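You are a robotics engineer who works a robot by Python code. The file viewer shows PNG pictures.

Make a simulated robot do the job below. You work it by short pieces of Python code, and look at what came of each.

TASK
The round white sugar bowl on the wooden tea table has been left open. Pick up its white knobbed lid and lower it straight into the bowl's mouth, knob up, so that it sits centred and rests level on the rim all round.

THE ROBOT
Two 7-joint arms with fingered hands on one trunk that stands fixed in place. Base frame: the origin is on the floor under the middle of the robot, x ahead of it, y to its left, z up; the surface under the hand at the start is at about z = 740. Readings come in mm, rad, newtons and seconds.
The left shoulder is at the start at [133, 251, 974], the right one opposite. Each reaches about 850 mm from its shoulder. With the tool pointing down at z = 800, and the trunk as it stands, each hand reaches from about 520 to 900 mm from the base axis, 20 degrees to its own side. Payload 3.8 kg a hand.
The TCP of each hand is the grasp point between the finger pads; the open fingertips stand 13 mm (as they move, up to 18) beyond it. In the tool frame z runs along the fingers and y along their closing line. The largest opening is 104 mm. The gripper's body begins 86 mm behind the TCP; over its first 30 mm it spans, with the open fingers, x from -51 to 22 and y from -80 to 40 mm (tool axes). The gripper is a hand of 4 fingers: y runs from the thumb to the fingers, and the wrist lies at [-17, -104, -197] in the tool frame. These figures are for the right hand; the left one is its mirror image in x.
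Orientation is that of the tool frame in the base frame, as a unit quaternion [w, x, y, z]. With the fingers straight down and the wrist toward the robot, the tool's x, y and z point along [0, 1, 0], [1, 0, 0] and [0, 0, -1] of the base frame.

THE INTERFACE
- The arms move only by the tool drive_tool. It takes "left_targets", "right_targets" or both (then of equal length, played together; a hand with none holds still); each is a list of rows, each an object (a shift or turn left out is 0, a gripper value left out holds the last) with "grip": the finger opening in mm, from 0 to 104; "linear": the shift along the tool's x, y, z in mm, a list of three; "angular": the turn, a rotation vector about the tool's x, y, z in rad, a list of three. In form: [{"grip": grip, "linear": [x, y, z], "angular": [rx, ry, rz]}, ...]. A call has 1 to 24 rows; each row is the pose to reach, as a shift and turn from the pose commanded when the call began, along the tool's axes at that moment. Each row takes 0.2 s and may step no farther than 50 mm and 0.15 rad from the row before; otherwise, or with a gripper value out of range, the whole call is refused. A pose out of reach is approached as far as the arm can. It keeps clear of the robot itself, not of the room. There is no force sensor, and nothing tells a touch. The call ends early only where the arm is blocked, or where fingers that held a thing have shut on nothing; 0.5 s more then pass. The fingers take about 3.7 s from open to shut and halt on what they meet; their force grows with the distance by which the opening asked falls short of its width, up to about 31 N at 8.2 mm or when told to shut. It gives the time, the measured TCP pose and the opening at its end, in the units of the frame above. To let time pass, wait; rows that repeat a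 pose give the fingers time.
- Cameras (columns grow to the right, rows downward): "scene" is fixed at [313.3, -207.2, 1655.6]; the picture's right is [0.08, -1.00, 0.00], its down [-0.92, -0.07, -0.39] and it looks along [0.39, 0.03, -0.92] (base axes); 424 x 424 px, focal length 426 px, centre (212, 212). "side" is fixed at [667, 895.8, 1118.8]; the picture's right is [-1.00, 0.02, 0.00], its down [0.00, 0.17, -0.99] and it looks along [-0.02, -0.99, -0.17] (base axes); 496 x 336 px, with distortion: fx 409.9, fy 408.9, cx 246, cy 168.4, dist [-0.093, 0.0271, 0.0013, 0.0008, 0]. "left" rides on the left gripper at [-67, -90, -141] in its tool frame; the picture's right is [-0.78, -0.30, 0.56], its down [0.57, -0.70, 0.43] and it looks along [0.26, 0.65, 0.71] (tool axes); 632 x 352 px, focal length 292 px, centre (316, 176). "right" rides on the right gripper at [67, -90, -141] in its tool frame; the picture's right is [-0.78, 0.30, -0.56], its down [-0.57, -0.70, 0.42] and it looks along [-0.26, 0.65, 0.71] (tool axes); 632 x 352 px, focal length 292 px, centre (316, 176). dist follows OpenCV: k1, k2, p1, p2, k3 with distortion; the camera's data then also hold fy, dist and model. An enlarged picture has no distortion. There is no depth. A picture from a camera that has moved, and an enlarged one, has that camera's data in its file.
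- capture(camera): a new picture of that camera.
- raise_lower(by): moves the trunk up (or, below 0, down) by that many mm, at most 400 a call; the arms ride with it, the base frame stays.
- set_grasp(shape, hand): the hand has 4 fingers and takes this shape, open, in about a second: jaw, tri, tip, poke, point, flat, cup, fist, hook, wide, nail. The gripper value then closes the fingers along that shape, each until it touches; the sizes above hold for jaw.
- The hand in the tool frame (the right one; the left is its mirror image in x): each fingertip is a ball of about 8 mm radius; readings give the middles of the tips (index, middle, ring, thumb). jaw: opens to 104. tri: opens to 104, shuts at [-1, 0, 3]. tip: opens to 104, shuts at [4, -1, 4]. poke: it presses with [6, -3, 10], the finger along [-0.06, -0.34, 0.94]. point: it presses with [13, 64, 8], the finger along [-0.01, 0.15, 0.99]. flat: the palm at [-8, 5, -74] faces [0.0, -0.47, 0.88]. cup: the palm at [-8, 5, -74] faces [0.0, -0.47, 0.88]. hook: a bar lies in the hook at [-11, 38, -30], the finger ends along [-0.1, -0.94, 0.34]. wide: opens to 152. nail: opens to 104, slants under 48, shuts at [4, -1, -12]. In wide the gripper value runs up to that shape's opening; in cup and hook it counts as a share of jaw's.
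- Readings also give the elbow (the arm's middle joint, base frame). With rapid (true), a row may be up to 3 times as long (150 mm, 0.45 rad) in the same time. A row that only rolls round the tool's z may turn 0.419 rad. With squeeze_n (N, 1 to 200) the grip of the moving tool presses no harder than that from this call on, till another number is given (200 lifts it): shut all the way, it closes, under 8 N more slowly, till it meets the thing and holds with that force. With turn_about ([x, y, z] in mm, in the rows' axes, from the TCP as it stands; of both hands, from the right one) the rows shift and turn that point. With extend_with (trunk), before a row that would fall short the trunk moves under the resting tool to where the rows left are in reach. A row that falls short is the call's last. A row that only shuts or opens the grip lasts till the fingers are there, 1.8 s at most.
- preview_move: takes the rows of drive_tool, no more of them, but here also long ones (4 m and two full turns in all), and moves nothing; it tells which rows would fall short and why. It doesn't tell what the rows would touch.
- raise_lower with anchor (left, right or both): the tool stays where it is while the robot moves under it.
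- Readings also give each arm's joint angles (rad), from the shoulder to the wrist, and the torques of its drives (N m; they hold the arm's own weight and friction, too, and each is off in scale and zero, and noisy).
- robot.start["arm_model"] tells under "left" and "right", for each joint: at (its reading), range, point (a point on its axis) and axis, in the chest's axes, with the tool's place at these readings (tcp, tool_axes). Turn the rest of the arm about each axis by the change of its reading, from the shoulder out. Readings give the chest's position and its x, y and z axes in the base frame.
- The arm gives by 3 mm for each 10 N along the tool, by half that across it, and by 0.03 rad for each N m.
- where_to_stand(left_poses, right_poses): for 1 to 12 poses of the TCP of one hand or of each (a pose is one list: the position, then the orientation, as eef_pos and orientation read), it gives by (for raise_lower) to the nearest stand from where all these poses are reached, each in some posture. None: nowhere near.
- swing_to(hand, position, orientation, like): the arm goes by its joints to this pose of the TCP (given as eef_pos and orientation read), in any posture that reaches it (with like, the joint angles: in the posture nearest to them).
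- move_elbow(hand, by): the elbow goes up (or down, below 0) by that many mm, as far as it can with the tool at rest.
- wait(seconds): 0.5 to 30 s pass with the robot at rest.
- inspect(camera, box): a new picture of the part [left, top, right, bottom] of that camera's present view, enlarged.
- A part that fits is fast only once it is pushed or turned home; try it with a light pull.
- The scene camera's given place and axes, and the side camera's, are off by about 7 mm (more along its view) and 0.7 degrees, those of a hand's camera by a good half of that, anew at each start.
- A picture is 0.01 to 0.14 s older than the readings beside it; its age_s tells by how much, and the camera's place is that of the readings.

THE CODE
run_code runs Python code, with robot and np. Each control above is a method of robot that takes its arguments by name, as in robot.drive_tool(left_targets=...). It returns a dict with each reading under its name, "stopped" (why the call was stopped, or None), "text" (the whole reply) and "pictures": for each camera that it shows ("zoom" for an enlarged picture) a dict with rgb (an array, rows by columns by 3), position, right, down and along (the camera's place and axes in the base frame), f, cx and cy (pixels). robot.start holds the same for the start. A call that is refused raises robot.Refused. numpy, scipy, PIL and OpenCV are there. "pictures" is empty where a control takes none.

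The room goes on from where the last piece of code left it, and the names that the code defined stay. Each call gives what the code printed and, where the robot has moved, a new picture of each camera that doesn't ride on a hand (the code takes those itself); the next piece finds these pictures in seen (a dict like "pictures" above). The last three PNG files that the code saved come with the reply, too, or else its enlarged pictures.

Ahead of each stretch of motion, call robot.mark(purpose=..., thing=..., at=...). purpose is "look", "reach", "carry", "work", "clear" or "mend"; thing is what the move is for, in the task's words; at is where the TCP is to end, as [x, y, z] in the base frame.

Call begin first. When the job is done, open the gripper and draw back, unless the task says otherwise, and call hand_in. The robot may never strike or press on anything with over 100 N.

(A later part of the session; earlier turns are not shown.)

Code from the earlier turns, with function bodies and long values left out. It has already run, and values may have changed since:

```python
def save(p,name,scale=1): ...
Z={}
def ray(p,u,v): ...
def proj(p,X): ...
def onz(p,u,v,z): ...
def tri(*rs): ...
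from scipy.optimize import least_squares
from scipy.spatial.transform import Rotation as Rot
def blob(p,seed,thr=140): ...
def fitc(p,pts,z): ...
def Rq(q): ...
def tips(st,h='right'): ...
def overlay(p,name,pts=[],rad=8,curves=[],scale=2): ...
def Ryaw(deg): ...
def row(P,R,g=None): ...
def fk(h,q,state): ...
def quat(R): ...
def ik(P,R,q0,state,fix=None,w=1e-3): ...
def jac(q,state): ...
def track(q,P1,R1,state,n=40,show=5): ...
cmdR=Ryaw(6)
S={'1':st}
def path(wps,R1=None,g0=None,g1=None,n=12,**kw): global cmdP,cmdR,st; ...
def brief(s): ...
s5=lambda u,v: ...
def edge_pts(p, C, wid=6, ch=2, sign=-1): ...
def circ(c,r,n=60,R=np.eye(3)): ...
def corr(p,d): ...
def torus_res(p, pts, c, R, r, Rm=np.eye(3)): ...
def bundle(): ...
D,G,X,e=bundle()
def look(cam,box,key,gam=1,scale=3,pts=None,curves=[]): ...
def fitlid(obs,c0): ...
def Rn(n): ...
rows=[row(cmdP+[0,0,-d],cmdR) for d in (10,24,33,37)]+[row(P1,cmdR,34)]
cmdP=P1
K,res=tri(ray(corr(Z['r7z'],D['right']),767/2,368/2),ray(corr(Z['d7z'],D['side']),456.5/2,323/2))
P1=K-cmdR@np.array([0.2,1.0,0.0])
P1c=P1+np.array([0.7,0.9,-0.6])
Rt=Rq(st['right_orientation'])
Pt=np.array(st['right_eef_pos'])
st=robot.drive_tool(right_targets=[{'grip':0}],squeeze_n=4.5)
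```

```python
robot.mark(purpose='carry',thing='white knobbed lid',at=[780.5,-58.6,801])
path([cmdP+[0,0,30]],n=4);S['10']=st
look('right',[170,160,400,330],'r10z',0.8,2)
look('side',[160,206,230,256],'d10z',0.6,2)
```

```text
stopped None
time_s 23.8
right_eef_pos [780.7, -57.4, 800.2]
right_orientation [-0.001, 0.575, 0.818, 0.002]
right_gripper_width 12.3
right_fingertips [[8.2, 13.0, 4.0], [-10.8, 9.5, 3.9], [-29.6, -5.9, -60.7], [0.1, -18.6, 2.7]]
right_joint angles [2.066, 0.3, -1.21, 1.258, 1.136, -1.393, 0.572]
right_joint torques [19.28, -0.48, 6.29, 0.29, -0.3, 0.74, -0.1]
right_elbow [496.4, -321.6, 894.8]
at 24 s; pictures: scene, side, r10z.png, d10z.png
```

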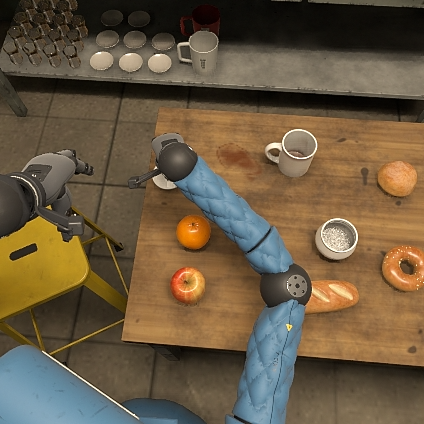

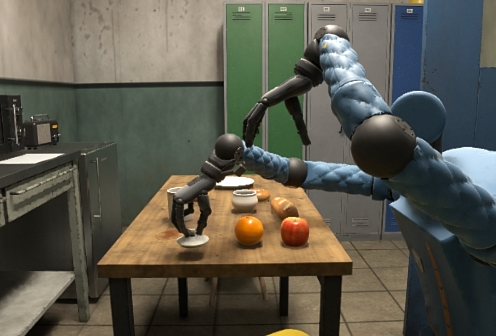

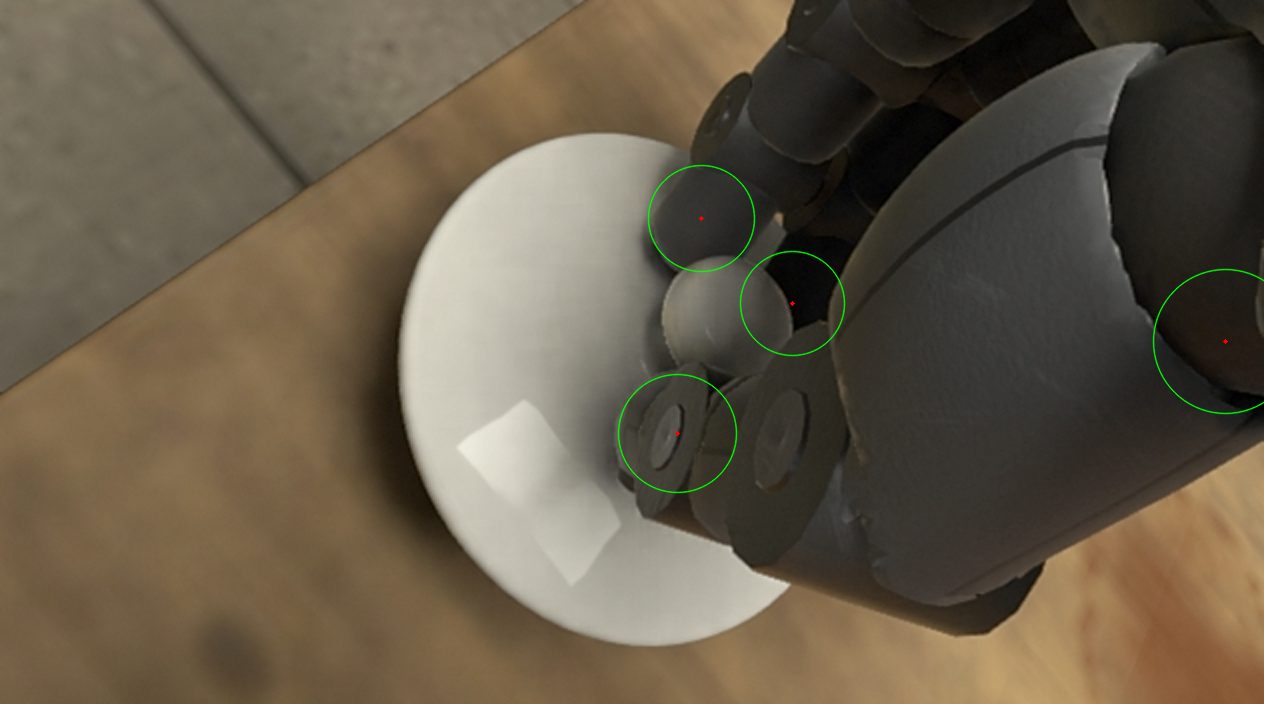

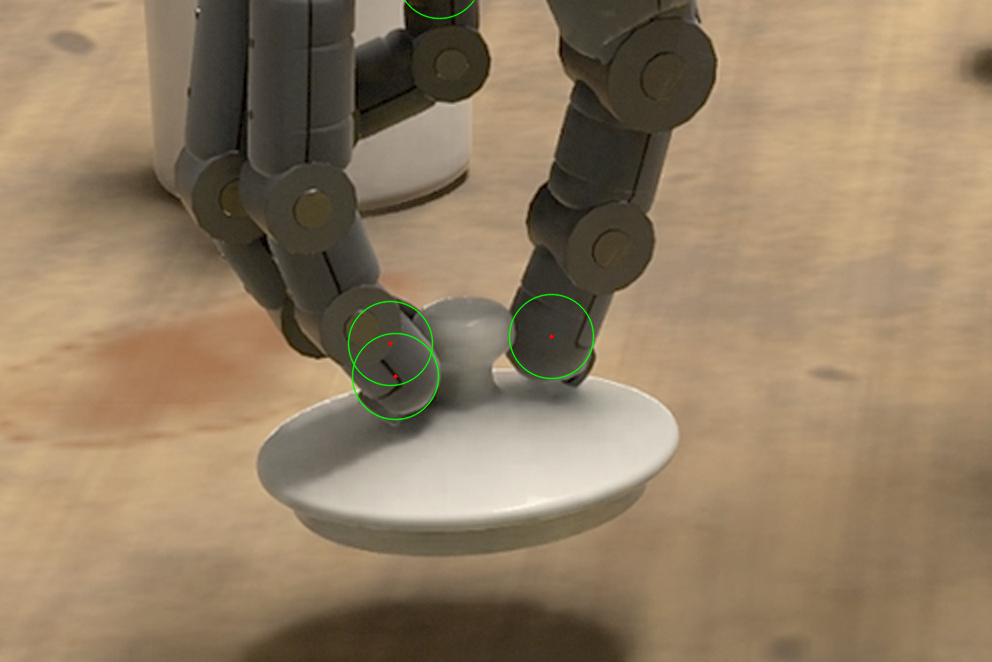

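```python
o10=[(corr(Z['r10z'],D['right']),np.array([[680,147],[603,133],[510,160],[436,235],[399,362],[426,492],[510,594],[648,646],[735,625],[785,587]])/2),
    (corr(Z['d10z'],D['side']),np.array([[257,464],[680,436],[440,532],[320,516],[600,503],[320,402],[630,390]])/2)]
Rt=Rq(st['right_orientation']);Pt=np.array(st['right_eef_pos'])
c,n,sd=fitlid(o10,Pt-[0,0,22])
pa=o10[0][0]; C=circ(c,39.1,80,Rn(n)); ea,ga=edge_pts(pa,C,4); m=(ga>12)&(np.linalg.norm(ea-proj(pa,C),axis=1)<3)
o10[0]=(pa,ea[m]); c,n,sd=fitlid(o10,c)
cT=Rt.T@(c-Pt); nT=Rt.T@n
print(m.sum(),c,n,np.degrees(np.arccos(n[2])),sd,cT,nT*100)
assert np.degrees(np.arccos(n[2]))<5 and sd<.5
Rg=Ryaw(0); Rg=Rn(Rg@nT).T@Rg
rim=e[2:5].copy()
Pg=np.array([rim[0],rim[1],808.8+34])-Rg@cT; print(Pg)
robot.mark(purpose='carry',thing='white knobbed lid',at=[float(a) for a in Pg])
path([[776,-75,845],[745,-160,882],[665,-390,888],Pg+[1,-0,12],Pg],Rg,n=18);S['11']=st
look('right',[170,160,400,330],'r11z',0.8,2,pts=[])
look('side',[215,168,275,218],'d11z',0.7,2,pts=[])
look('scene',[301,200,377,276],'s11z',0.8,2,pts=[])
```

```text
52 [778.41 -58.21 777.99] [0.01 0.01 1.  ] 0.9235497797728268 0.08112343552385683 [-0.07 -2.48 22.21] [  1.     1.7  -99.98]
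[ 647.23 -445.39  865.05]
stopped None
time_s 28.6
right_eef_pos [646.8, -444.1, 865.5]
right_orientation [0.002, 0.707, 0.707, 0.01]
right_gripper_width 11.5
right_fingertips [[8.0, 12.8, 3.1], [-10.8, 9.5, 3.9], [-29.6, -5.9, -60.7], [0.1, -18.6, 2.7]]
right_joint angles [2.046, 1.251, -0.979, 1.7, 1.388, -1.567, 0.396]
right_joint torques [12.02, -0.68, 5.94, -0.53, -0.28, 0.76, -0.05]
right_elbow [306.3, -548.9, 891.6]
at 29 s; pictures: scene, side, r11z.png, d11z.png, s11z.png
```

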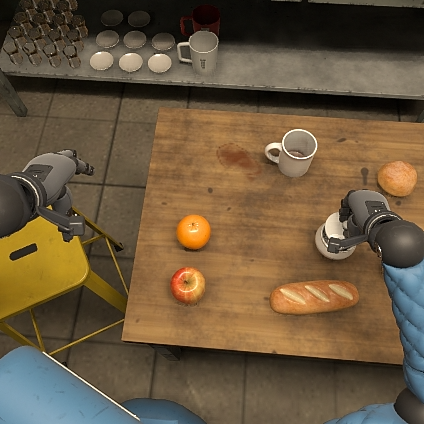

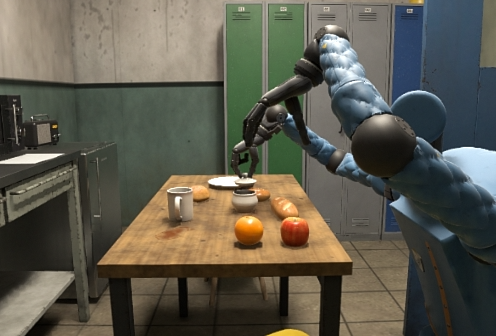

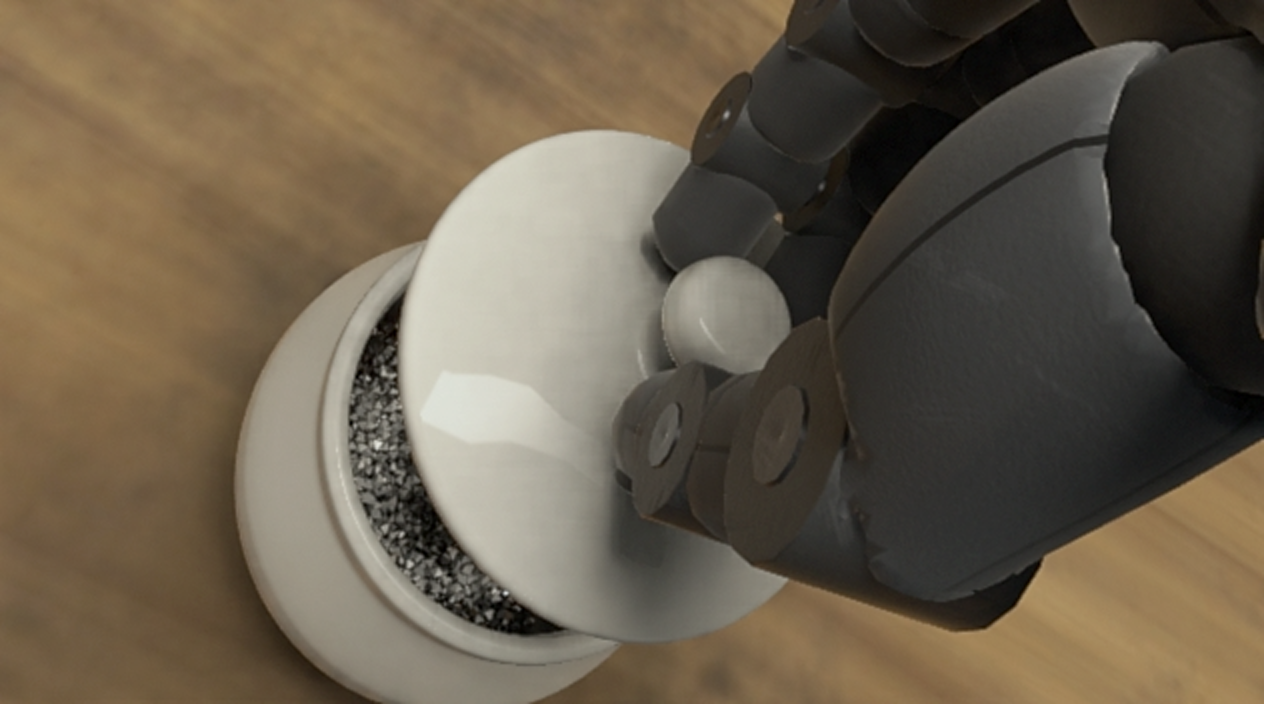

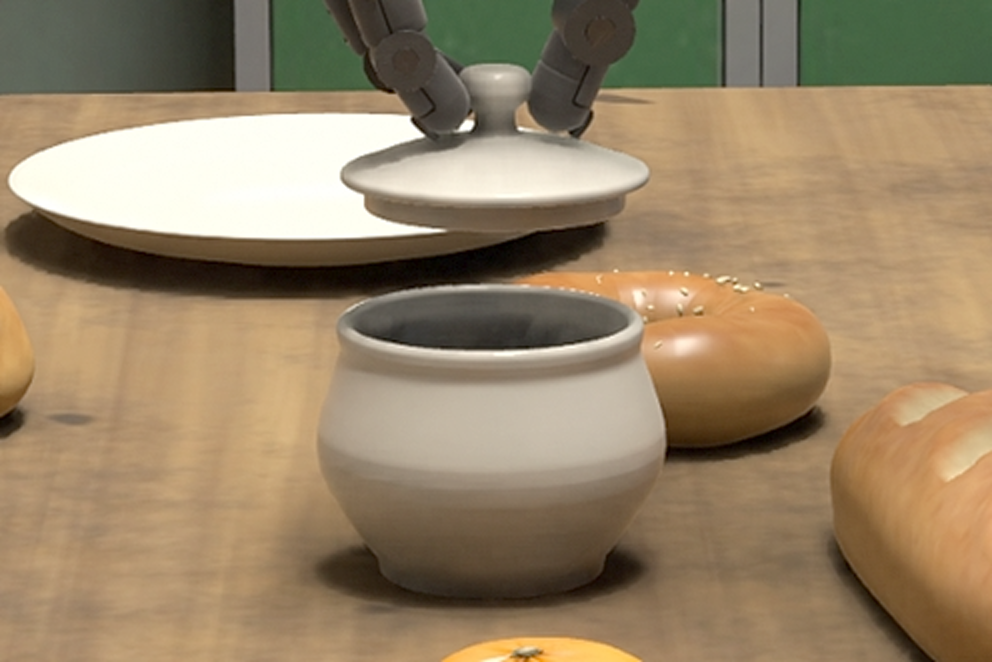

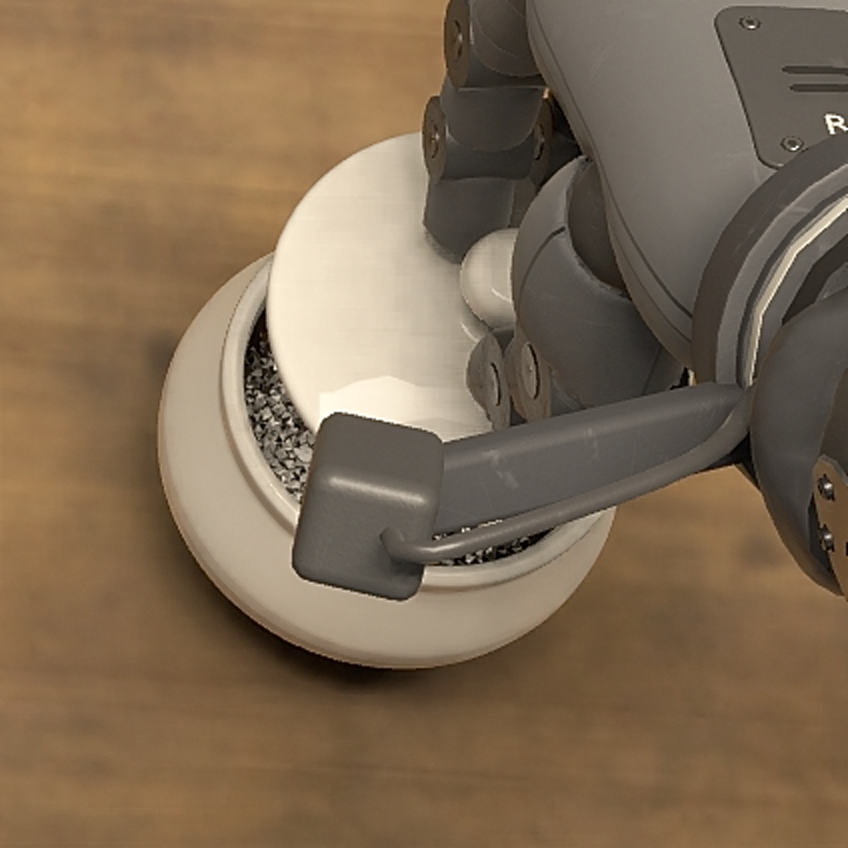

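```python
pr,pd,ps=corr(Z['r11z'],D['right']),corr(Z['d11z'],D['side']),corr(Z['s11z'],D['scene'])
o11=[(pr,np.array([[680,146],[600,129],[510,154],[436,226],[399,355],[424,485],[510,593],[648,643],[735,623],[783,586]])/2),
     (pd,np.array([[341,176],[650,174],[495,208],[400,201],[590,200]])/2),
     (ps,np.array([[415,133],[350,157],[295,210],[267,310],[283,385],[310,428]])/2)]
Rt=Rq(st['right_orientation']);Pt=np.array(st['right_eef_pos'])
c,n,sd=fitlid(o11,Pt-[0,0,22]);print(c,n*100,sd,Rt.T@(c-Pt),100*Rt.T@n)
K,res=tri(ray(pr,726/2,320/2),ray(pd,495/2,87/2));print('knob',K,res,(K-c)/np.linalg.norm(K-c)*100)
orim=[(pr,np.array([[415,248],[370,290],[335,350],[320,430],[337,515],[385,595],[450,647],[525,665],[590,654]])/2),
      (pd,np.array([[336,328],[644,323],[490,284],[490,368]])/2),
      (ps,np.array([[265,264],[235,310],[221,380],[237,455],[285,527],[450,590],[520,577],[575,540]])/2)]
s=least_squares(lambda x:np.concatenate([torus_res(p,pts,x[:3],x[3],2.2) for p,pts in orim]),[*rim,36.7]);print(s.x,np.std(s.fun))
rim2=s.x[:3]
for p,nm in [(pr,'a'),(pd,'b'),(ps,'c')]: overlay(p,nm+'.png',curves=[circ(c,38.9,90,Rn(n)),circ(rim2,38.9,90)])
```

```text
[ 644.83 -443.6   843.32] [ 1.37 -6.21 99.8 ] 0.5576802111146947 [ 0.25 -2.35 22.15] [ -5.08   3.06 -99.82]
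knob [ 644.11 -442.91  867.34] [0.7, 0.7] [-3.    2.86 99.91]
[ 645.19 -444.44  805.12   36.4 ] 0.6365221924075002
at 29 s; pictures: a.png, b.png, c.png
```

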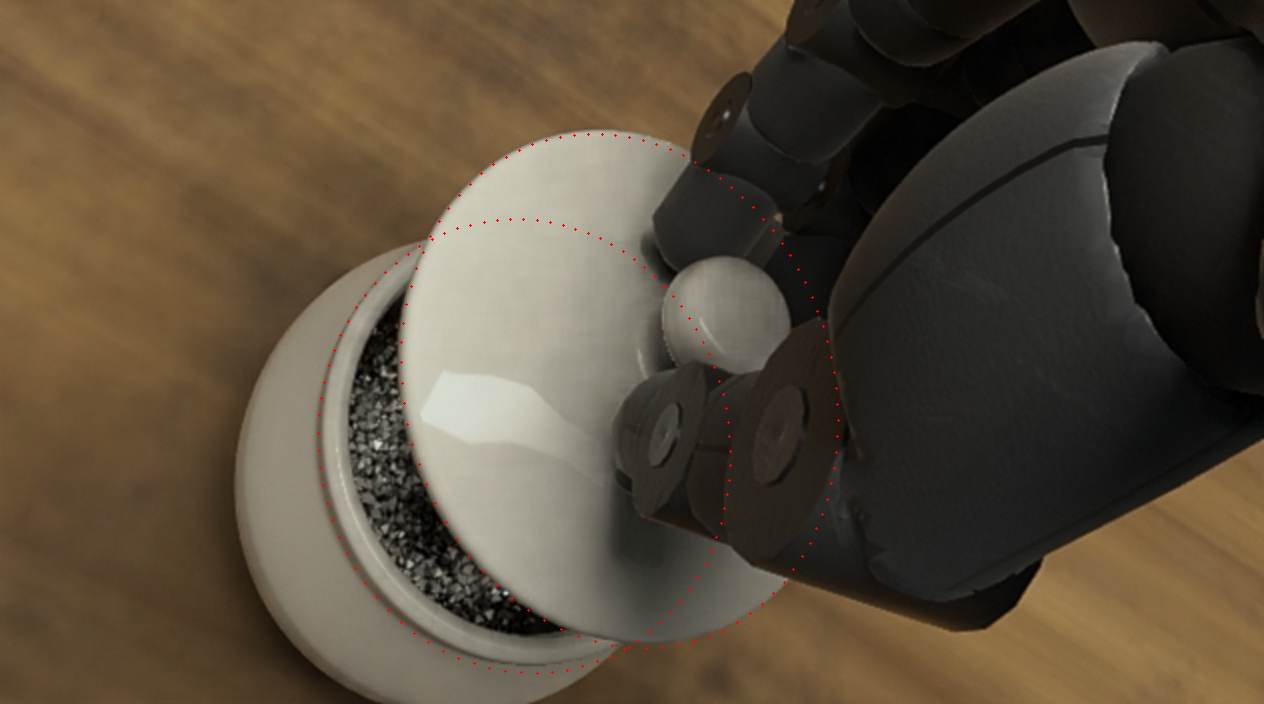

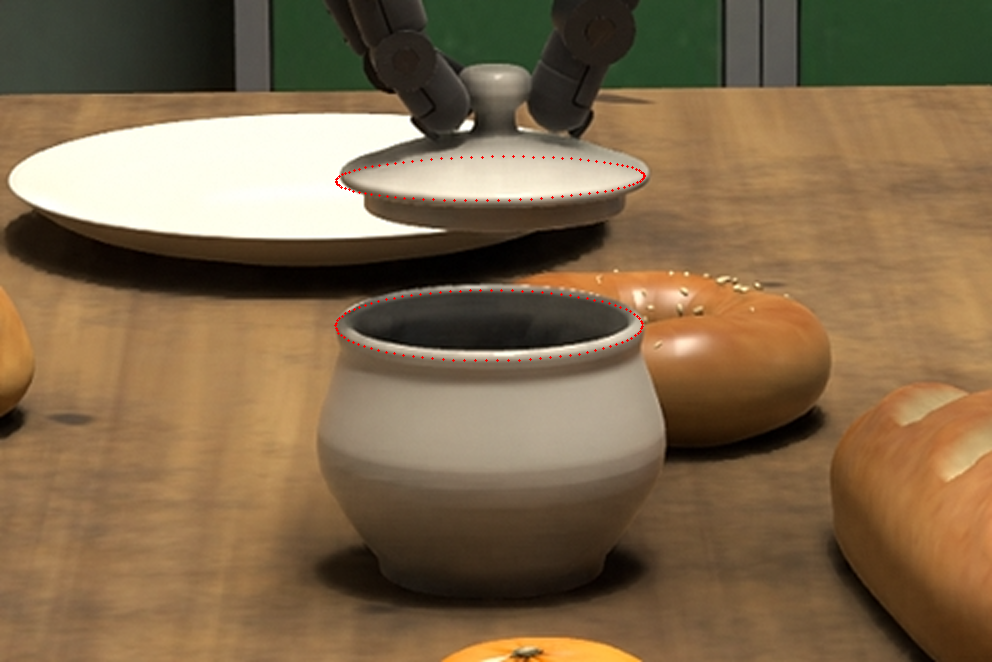

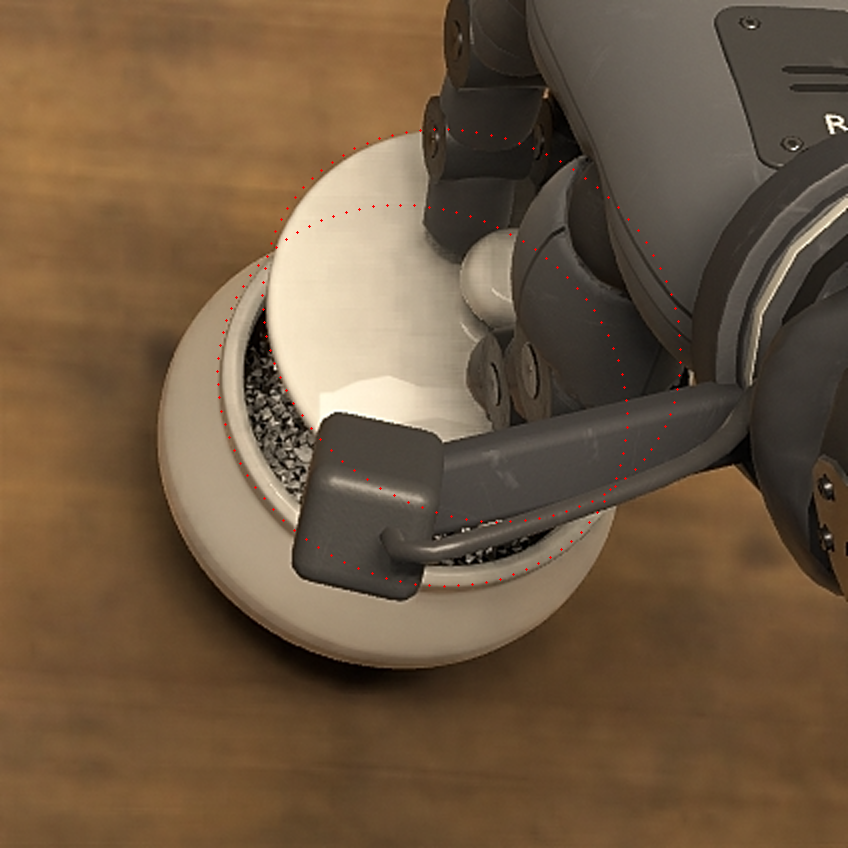

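```python
def joint(ol,orim,kn):
    def f(x):
        c=x[:3];Rm=Rot.from_rotvec([x[3],x[4],0]).as_matrix();r=[]
        for i,((p,pl),(_,pm),k) in enumerate(zip(ol,orim,kn)):
            d=x[6+3*i:9+3*i]; q=dict(p); q['position']=p['position']+d
            r+=list(d/2*.2)+list(torus_res(q,pl,c,37.41,1.5,Rm))+list(torus_res(q,pm,rim2,x[5],2.2))
            if k is not None:
                Kk=c+22.2*Rm[:,2]; r+=list((proj(q,Kk)-k)*((Kk-q['position'])@q['along'])/q['f'])
        return np.array(r)
    s=least_squares(f,[*c,0,0,36.6]+[0]*(3*len(ol)),x_scale='jac',loss='soft_l1',f_scale=.3)
    return s.x[:3],Rot.from_rotvec([s.x[3],s.x[4],0]).as_matrix()[:,2],s.x[5:],np.std(s.fun)
c,n,rest,sd=joint(o11,orim,[(726/2,320/2),(495/2,87/2),None])
print(c-rim2,n*100,rest,sd)
```

```text
[-1.01  0.73 39.62] [-0.3  -1.64 99.99] [36.68 -1.43 -0.03  1.05  0.54 -0.57 -0.06  0.65  0.46 -0.48] 0.2015677976946514
at 29 s; pictures: none, as the robot has not moved
```

```python
robot.mark(purpose='carry',thing='white knobbed lid',at=[647.8,-444.8,830])
path([cmdP+[0.9,-0.3,-26]],n=5);S['12']=st
look('right',[170,160,400,330],'r12z',0.8,2,pts=[])
look('side',[215,168,275,218],'d12z',0.7,2,pts=[])
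look('scene',[301,200,377,276],'s12z',0.8,2,pts=[])
```

```text
stopped None
time_s 30.0
right_eef_pos [646.7, -445.2, 838.6]
right_orientation [0.003, 0.707, 0.707, 0.01]
right_gripper_width 11.5
right_fingertips [[8.0, 12.8, 3.1], [-10.8, 9.5, 3.9], [-29.6, -5.9, -60.7], [0.1, -18.6, 2.7]]
right_joint angles [1.977, 1.292, -0.99, 1.747, 1.381, -1.494, 0.414]
right_joint torques [11.21, 0.51, 6.69, -0.58, -0.15, 0.87, -0.13]
right_elbow [295.5, -551.5, 885.0]
at 30 s; pictures: scene, side, r12z.png, d12z.png, s12z.png
```

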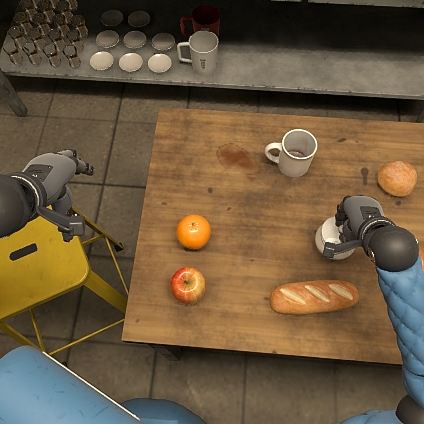

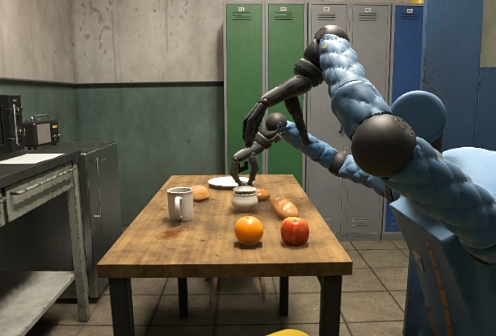

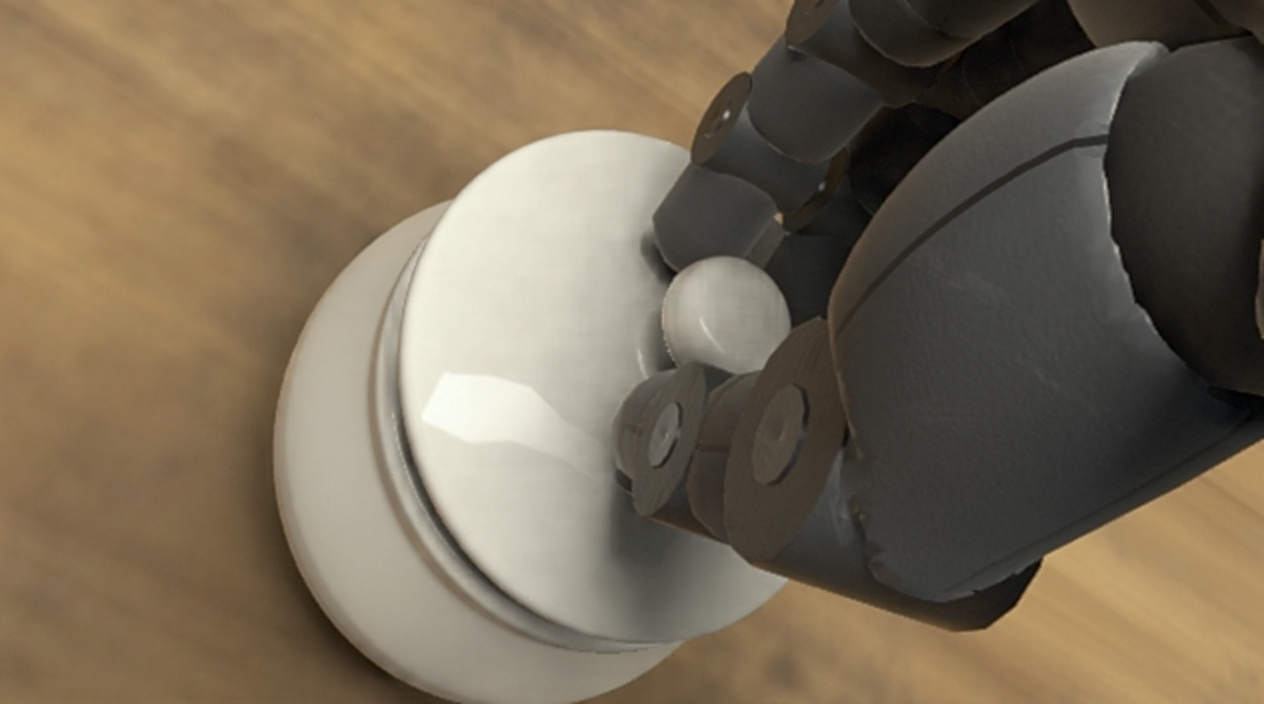

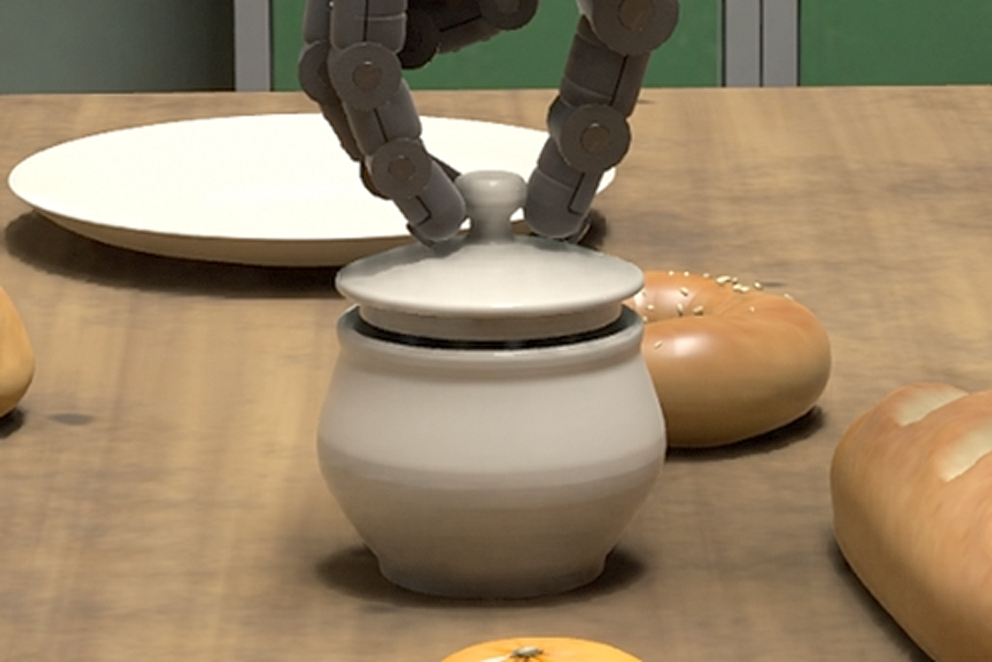

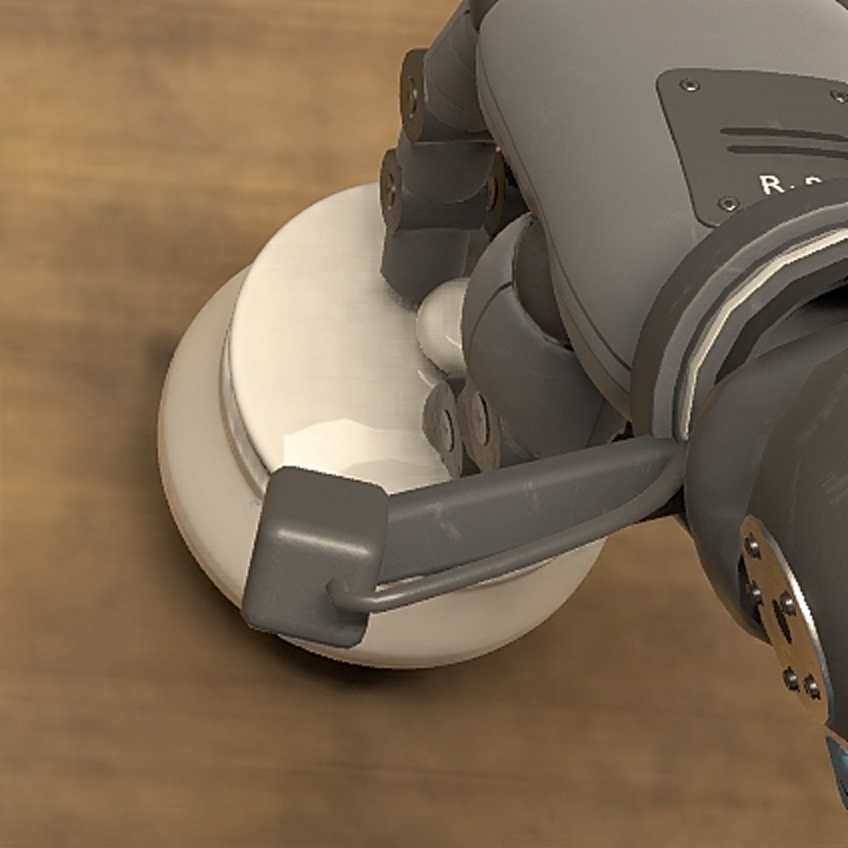

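```python
pr,pd,ps=corr(Z['r12z'],D['right']),corr(Z['d12z'],D['side']),corr(Z['s12z'],D['scene'])
o12=[(pr,o11[0][1]),
     (pd,np.array([[335,282],[645,279],[490,317],[400,310],[580,308]])/2),
     (ps,np.array([[375,183],[310,207],[257,259],[229,358],[245,432],[268,470]])/2)]
orim12=[(pr,np.array([[415,252],[390,295],[375,380],[394,480],[445,568],[520,628],[600,652],[650,649]])/2),(pd,orim[1][1]),(ps,orim[2][1])]
c=rim2+[0,0,12]
c,n,rest,sd=joint(o12,orim12,[(726/2,320/2),(491/2,193/2),None])
print(c-rim2,n*100,rest,sd)
```

```text
[-0.11  1.11 12.21] [-0.25 -1.48 99.99] [36.61  0.08  0.49  0.99  0.26 -2.44 -0.59  1.06 -0.05 -1.56] 0.21461407386585532
at 30 s; pictures: none, as the robot has not moved
```

```python
robot.mark(purpose='carry',thing='white knobbed lid',at=[646.8,-446,829.8])
path([cmdP+[0,-0.7,-3],cmdP+[0,-0.7,-9]],n=4);S['13']=st
look('right',[170,160,400,330],'r13z',0.8,2,pts=[])
look('side',[215,168,275,218],'d13z',0.7,2,pts=[])
look('scene',[301,200,377,276],'s13z',0.8,2,pts=[])
```

```text
stopped None
time_s 30.9
right_eef_pos [647.6, -446.2, 830.7]
right_orientation [0.003, 0.707, 0.707, 0.011]
right_gripper_width 11.5
right_fingertips [[8.0, 12.8, 3.1], [-10.8, 9.5, 3.9], [-29.6, -5.9, -60.7], [0.1, -18.6, 2.7]]
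right_joint angles [1.957, 1.304, -0.993, 1.759, 1.379, -1.47, 0.415]
right_joint torques [10.85, 0.91, 6.38, -0.26, -0.25, 0.89, -0.06]
right_elbow [291.2, -554.0, 877.8]
at 31 s; pictures: scene, side, r13z.png, d13z.png, s13z.png
```

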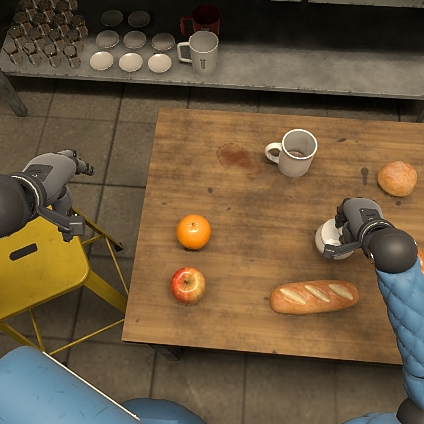

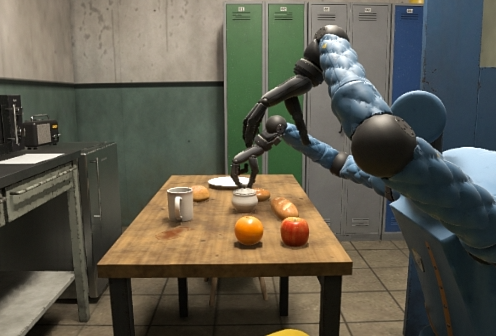

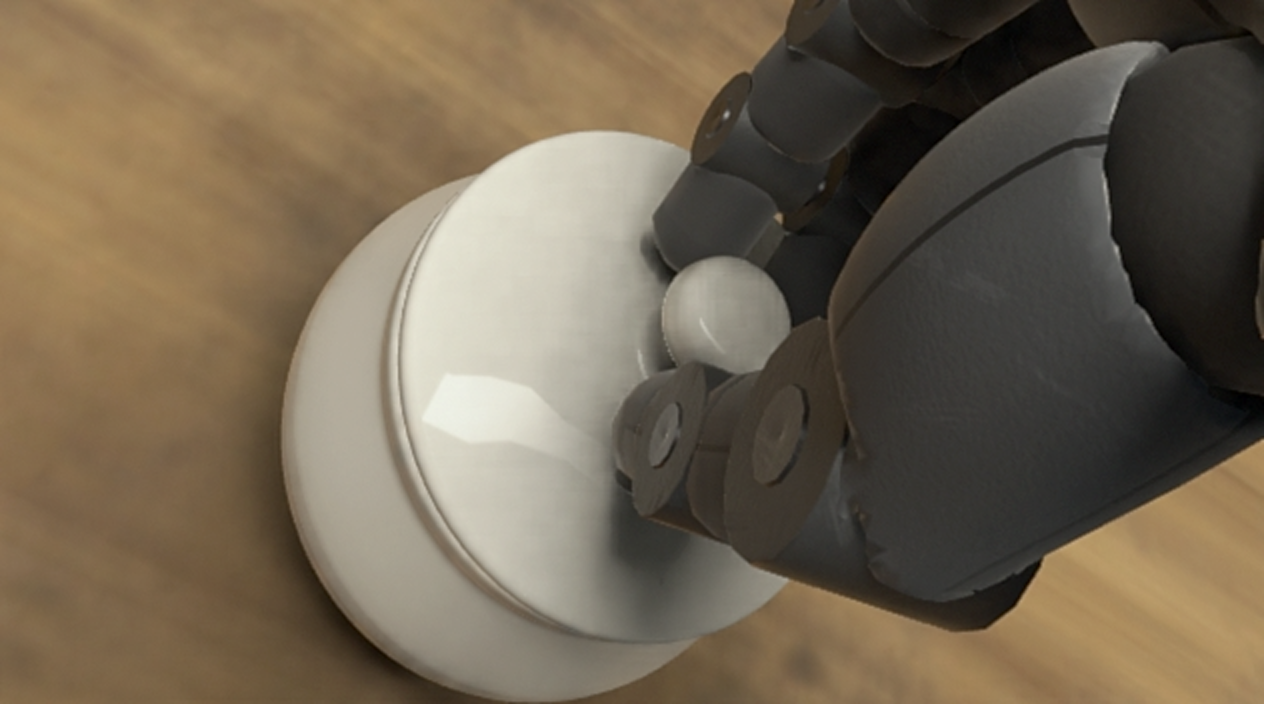

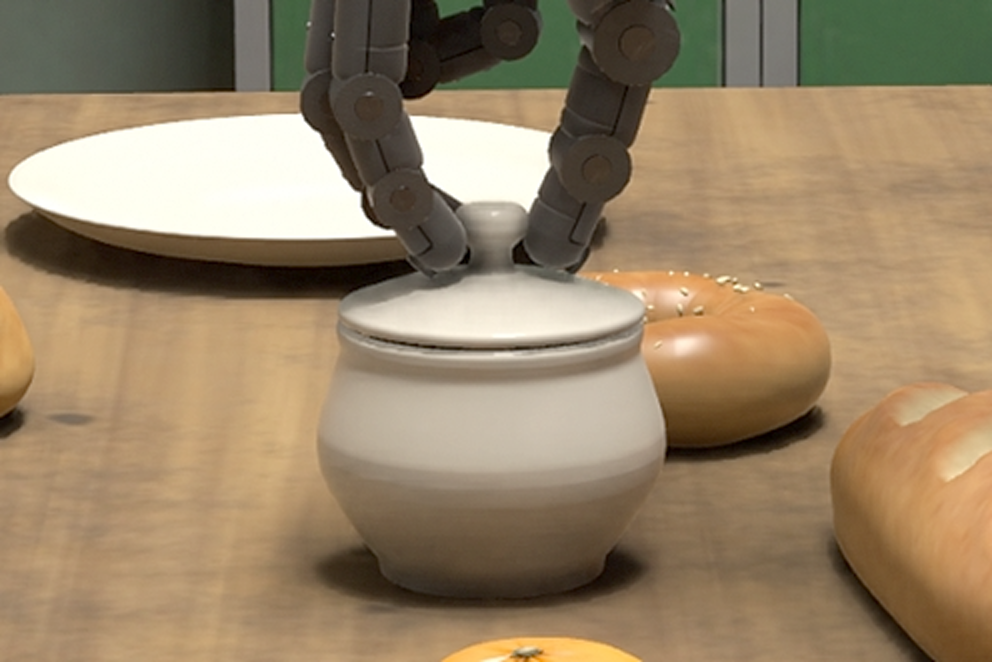

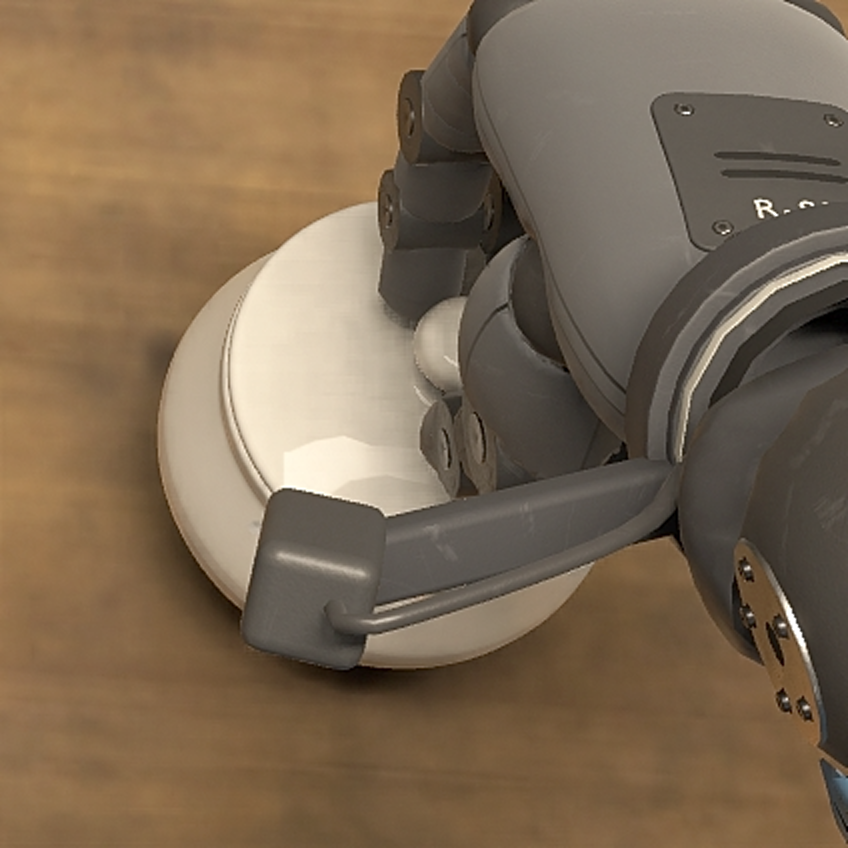

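```python
Pe=np.array([575,-462,935.])
robot.mark(purpose='clear',thing='white knobbed lid',at=[float(a) for a in Pe])
st=robot.drive_tool(right_targets=[{'grip':38}]);brief(st)
assert st['right_gripper_width']>32
path([cmdP+[0,0,35],Pe],Ryaw(0),38,75,n=8)
look('side',[215,175,275,215],'d14z',0.8,2,pts=[])
look('scene',[301,200,377,276],'s14z',1.3,2,pts=[])
p=corr(robot.capture(camera='right')['pictures']['right'],D['right']);u,v=proj(p,rim2)
look('right',[int(u-110),int(v-62),int(u+110),int(v+62)],'r14z',1,2,pts=[])
```

```text
stopped None
time_s 32.4
right_eef_pos [647.4, -446.2, 830.2]
right_orientation [0.001, 0.707, 0.707, 0.01]
right_gripper_width 38.3
right_fingertips [[8.9, 27.1, 4.5], [-11.4, 26.2, 4.3], [-29.5, -7.0, -54.0], [0.7, -27.9, 2.1]]
right_joint angles [1.955, 1.306, -0.993, 1.761, 1.379, -1.468, 0.417]
right_joint torques [10.85, 0.8, 6.49, -0.6, -0.2, 0.77, -0.07]
right_elbow [291.2, -554.0, 877.8]
stopped None
time_s 34.3
right_eef_pos [575.5, -462.0, 935.3]
right_orientation [-0.001, 0.707, 0.707, 0.002]
right_gripper_width 76.7
right_fingertips [[11.6, 45.4, 4.0], [-10.7, 45.6, 4.5], [-29.5, -7.0, -54.0], [-0.1, -46.8, 2.8]]
right_joint angles [2.206, 1.302, -0.895, 1.724, 1.487, -1.81, 0.372]
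right_joint torques [10.1, -3.0, 5.07, -1.06, -0.18, 0.68, -0.12]
right_elbow [283.4, -552.7, 909.9]
at 34 s; pictures: scene, side, d14z.png, s14z.png, r14z.png
```

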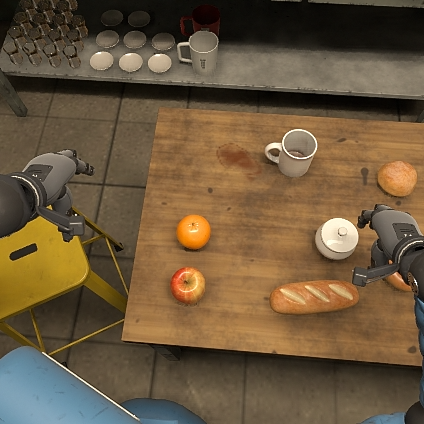

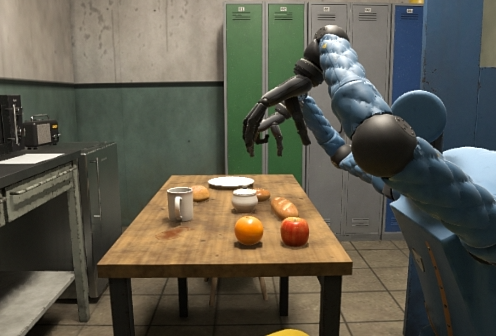

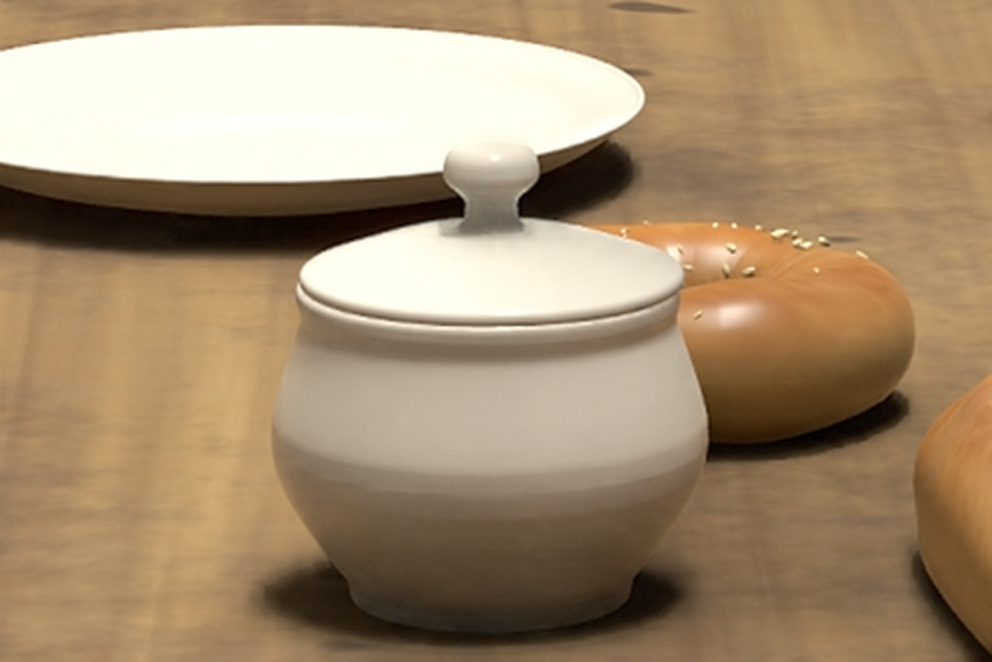

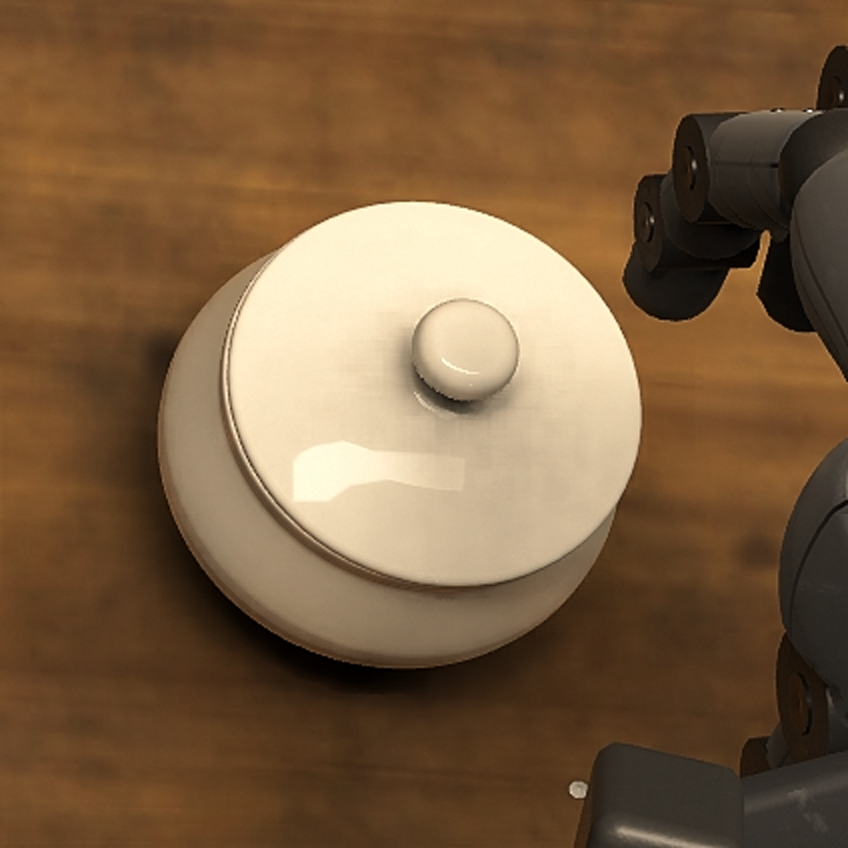

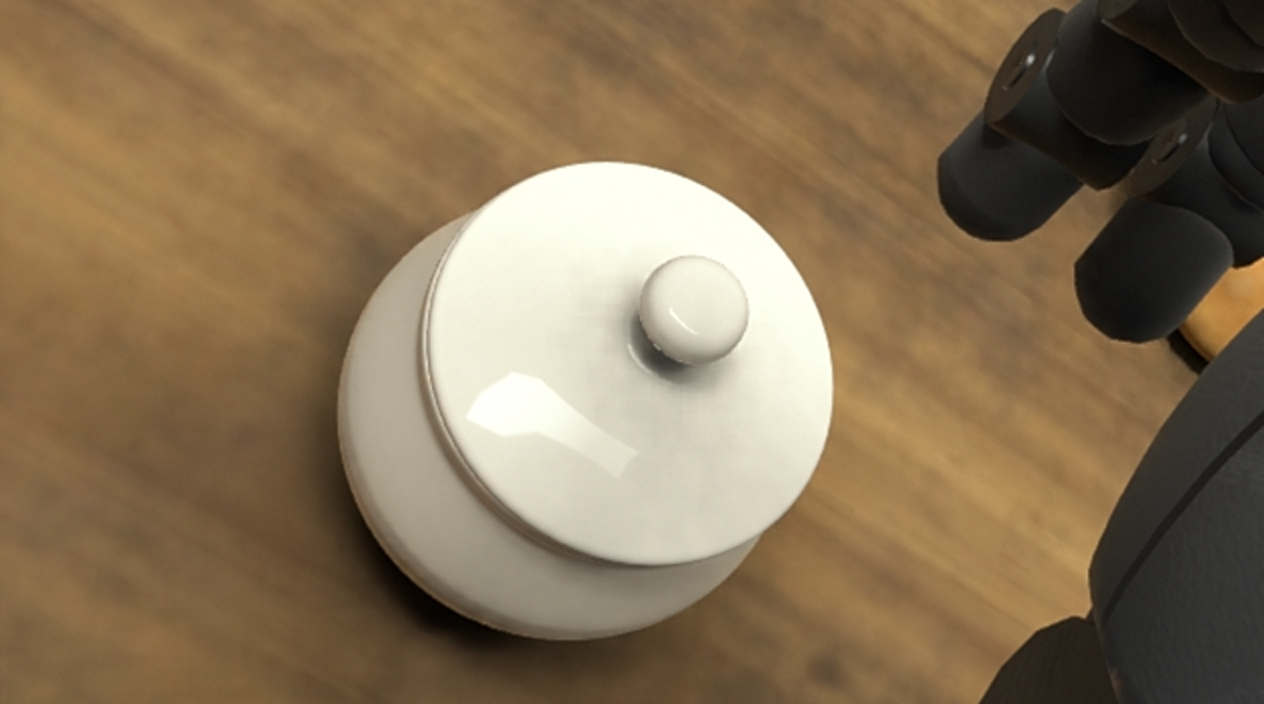

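Request:
hand_in()

```text
Handed in.
```

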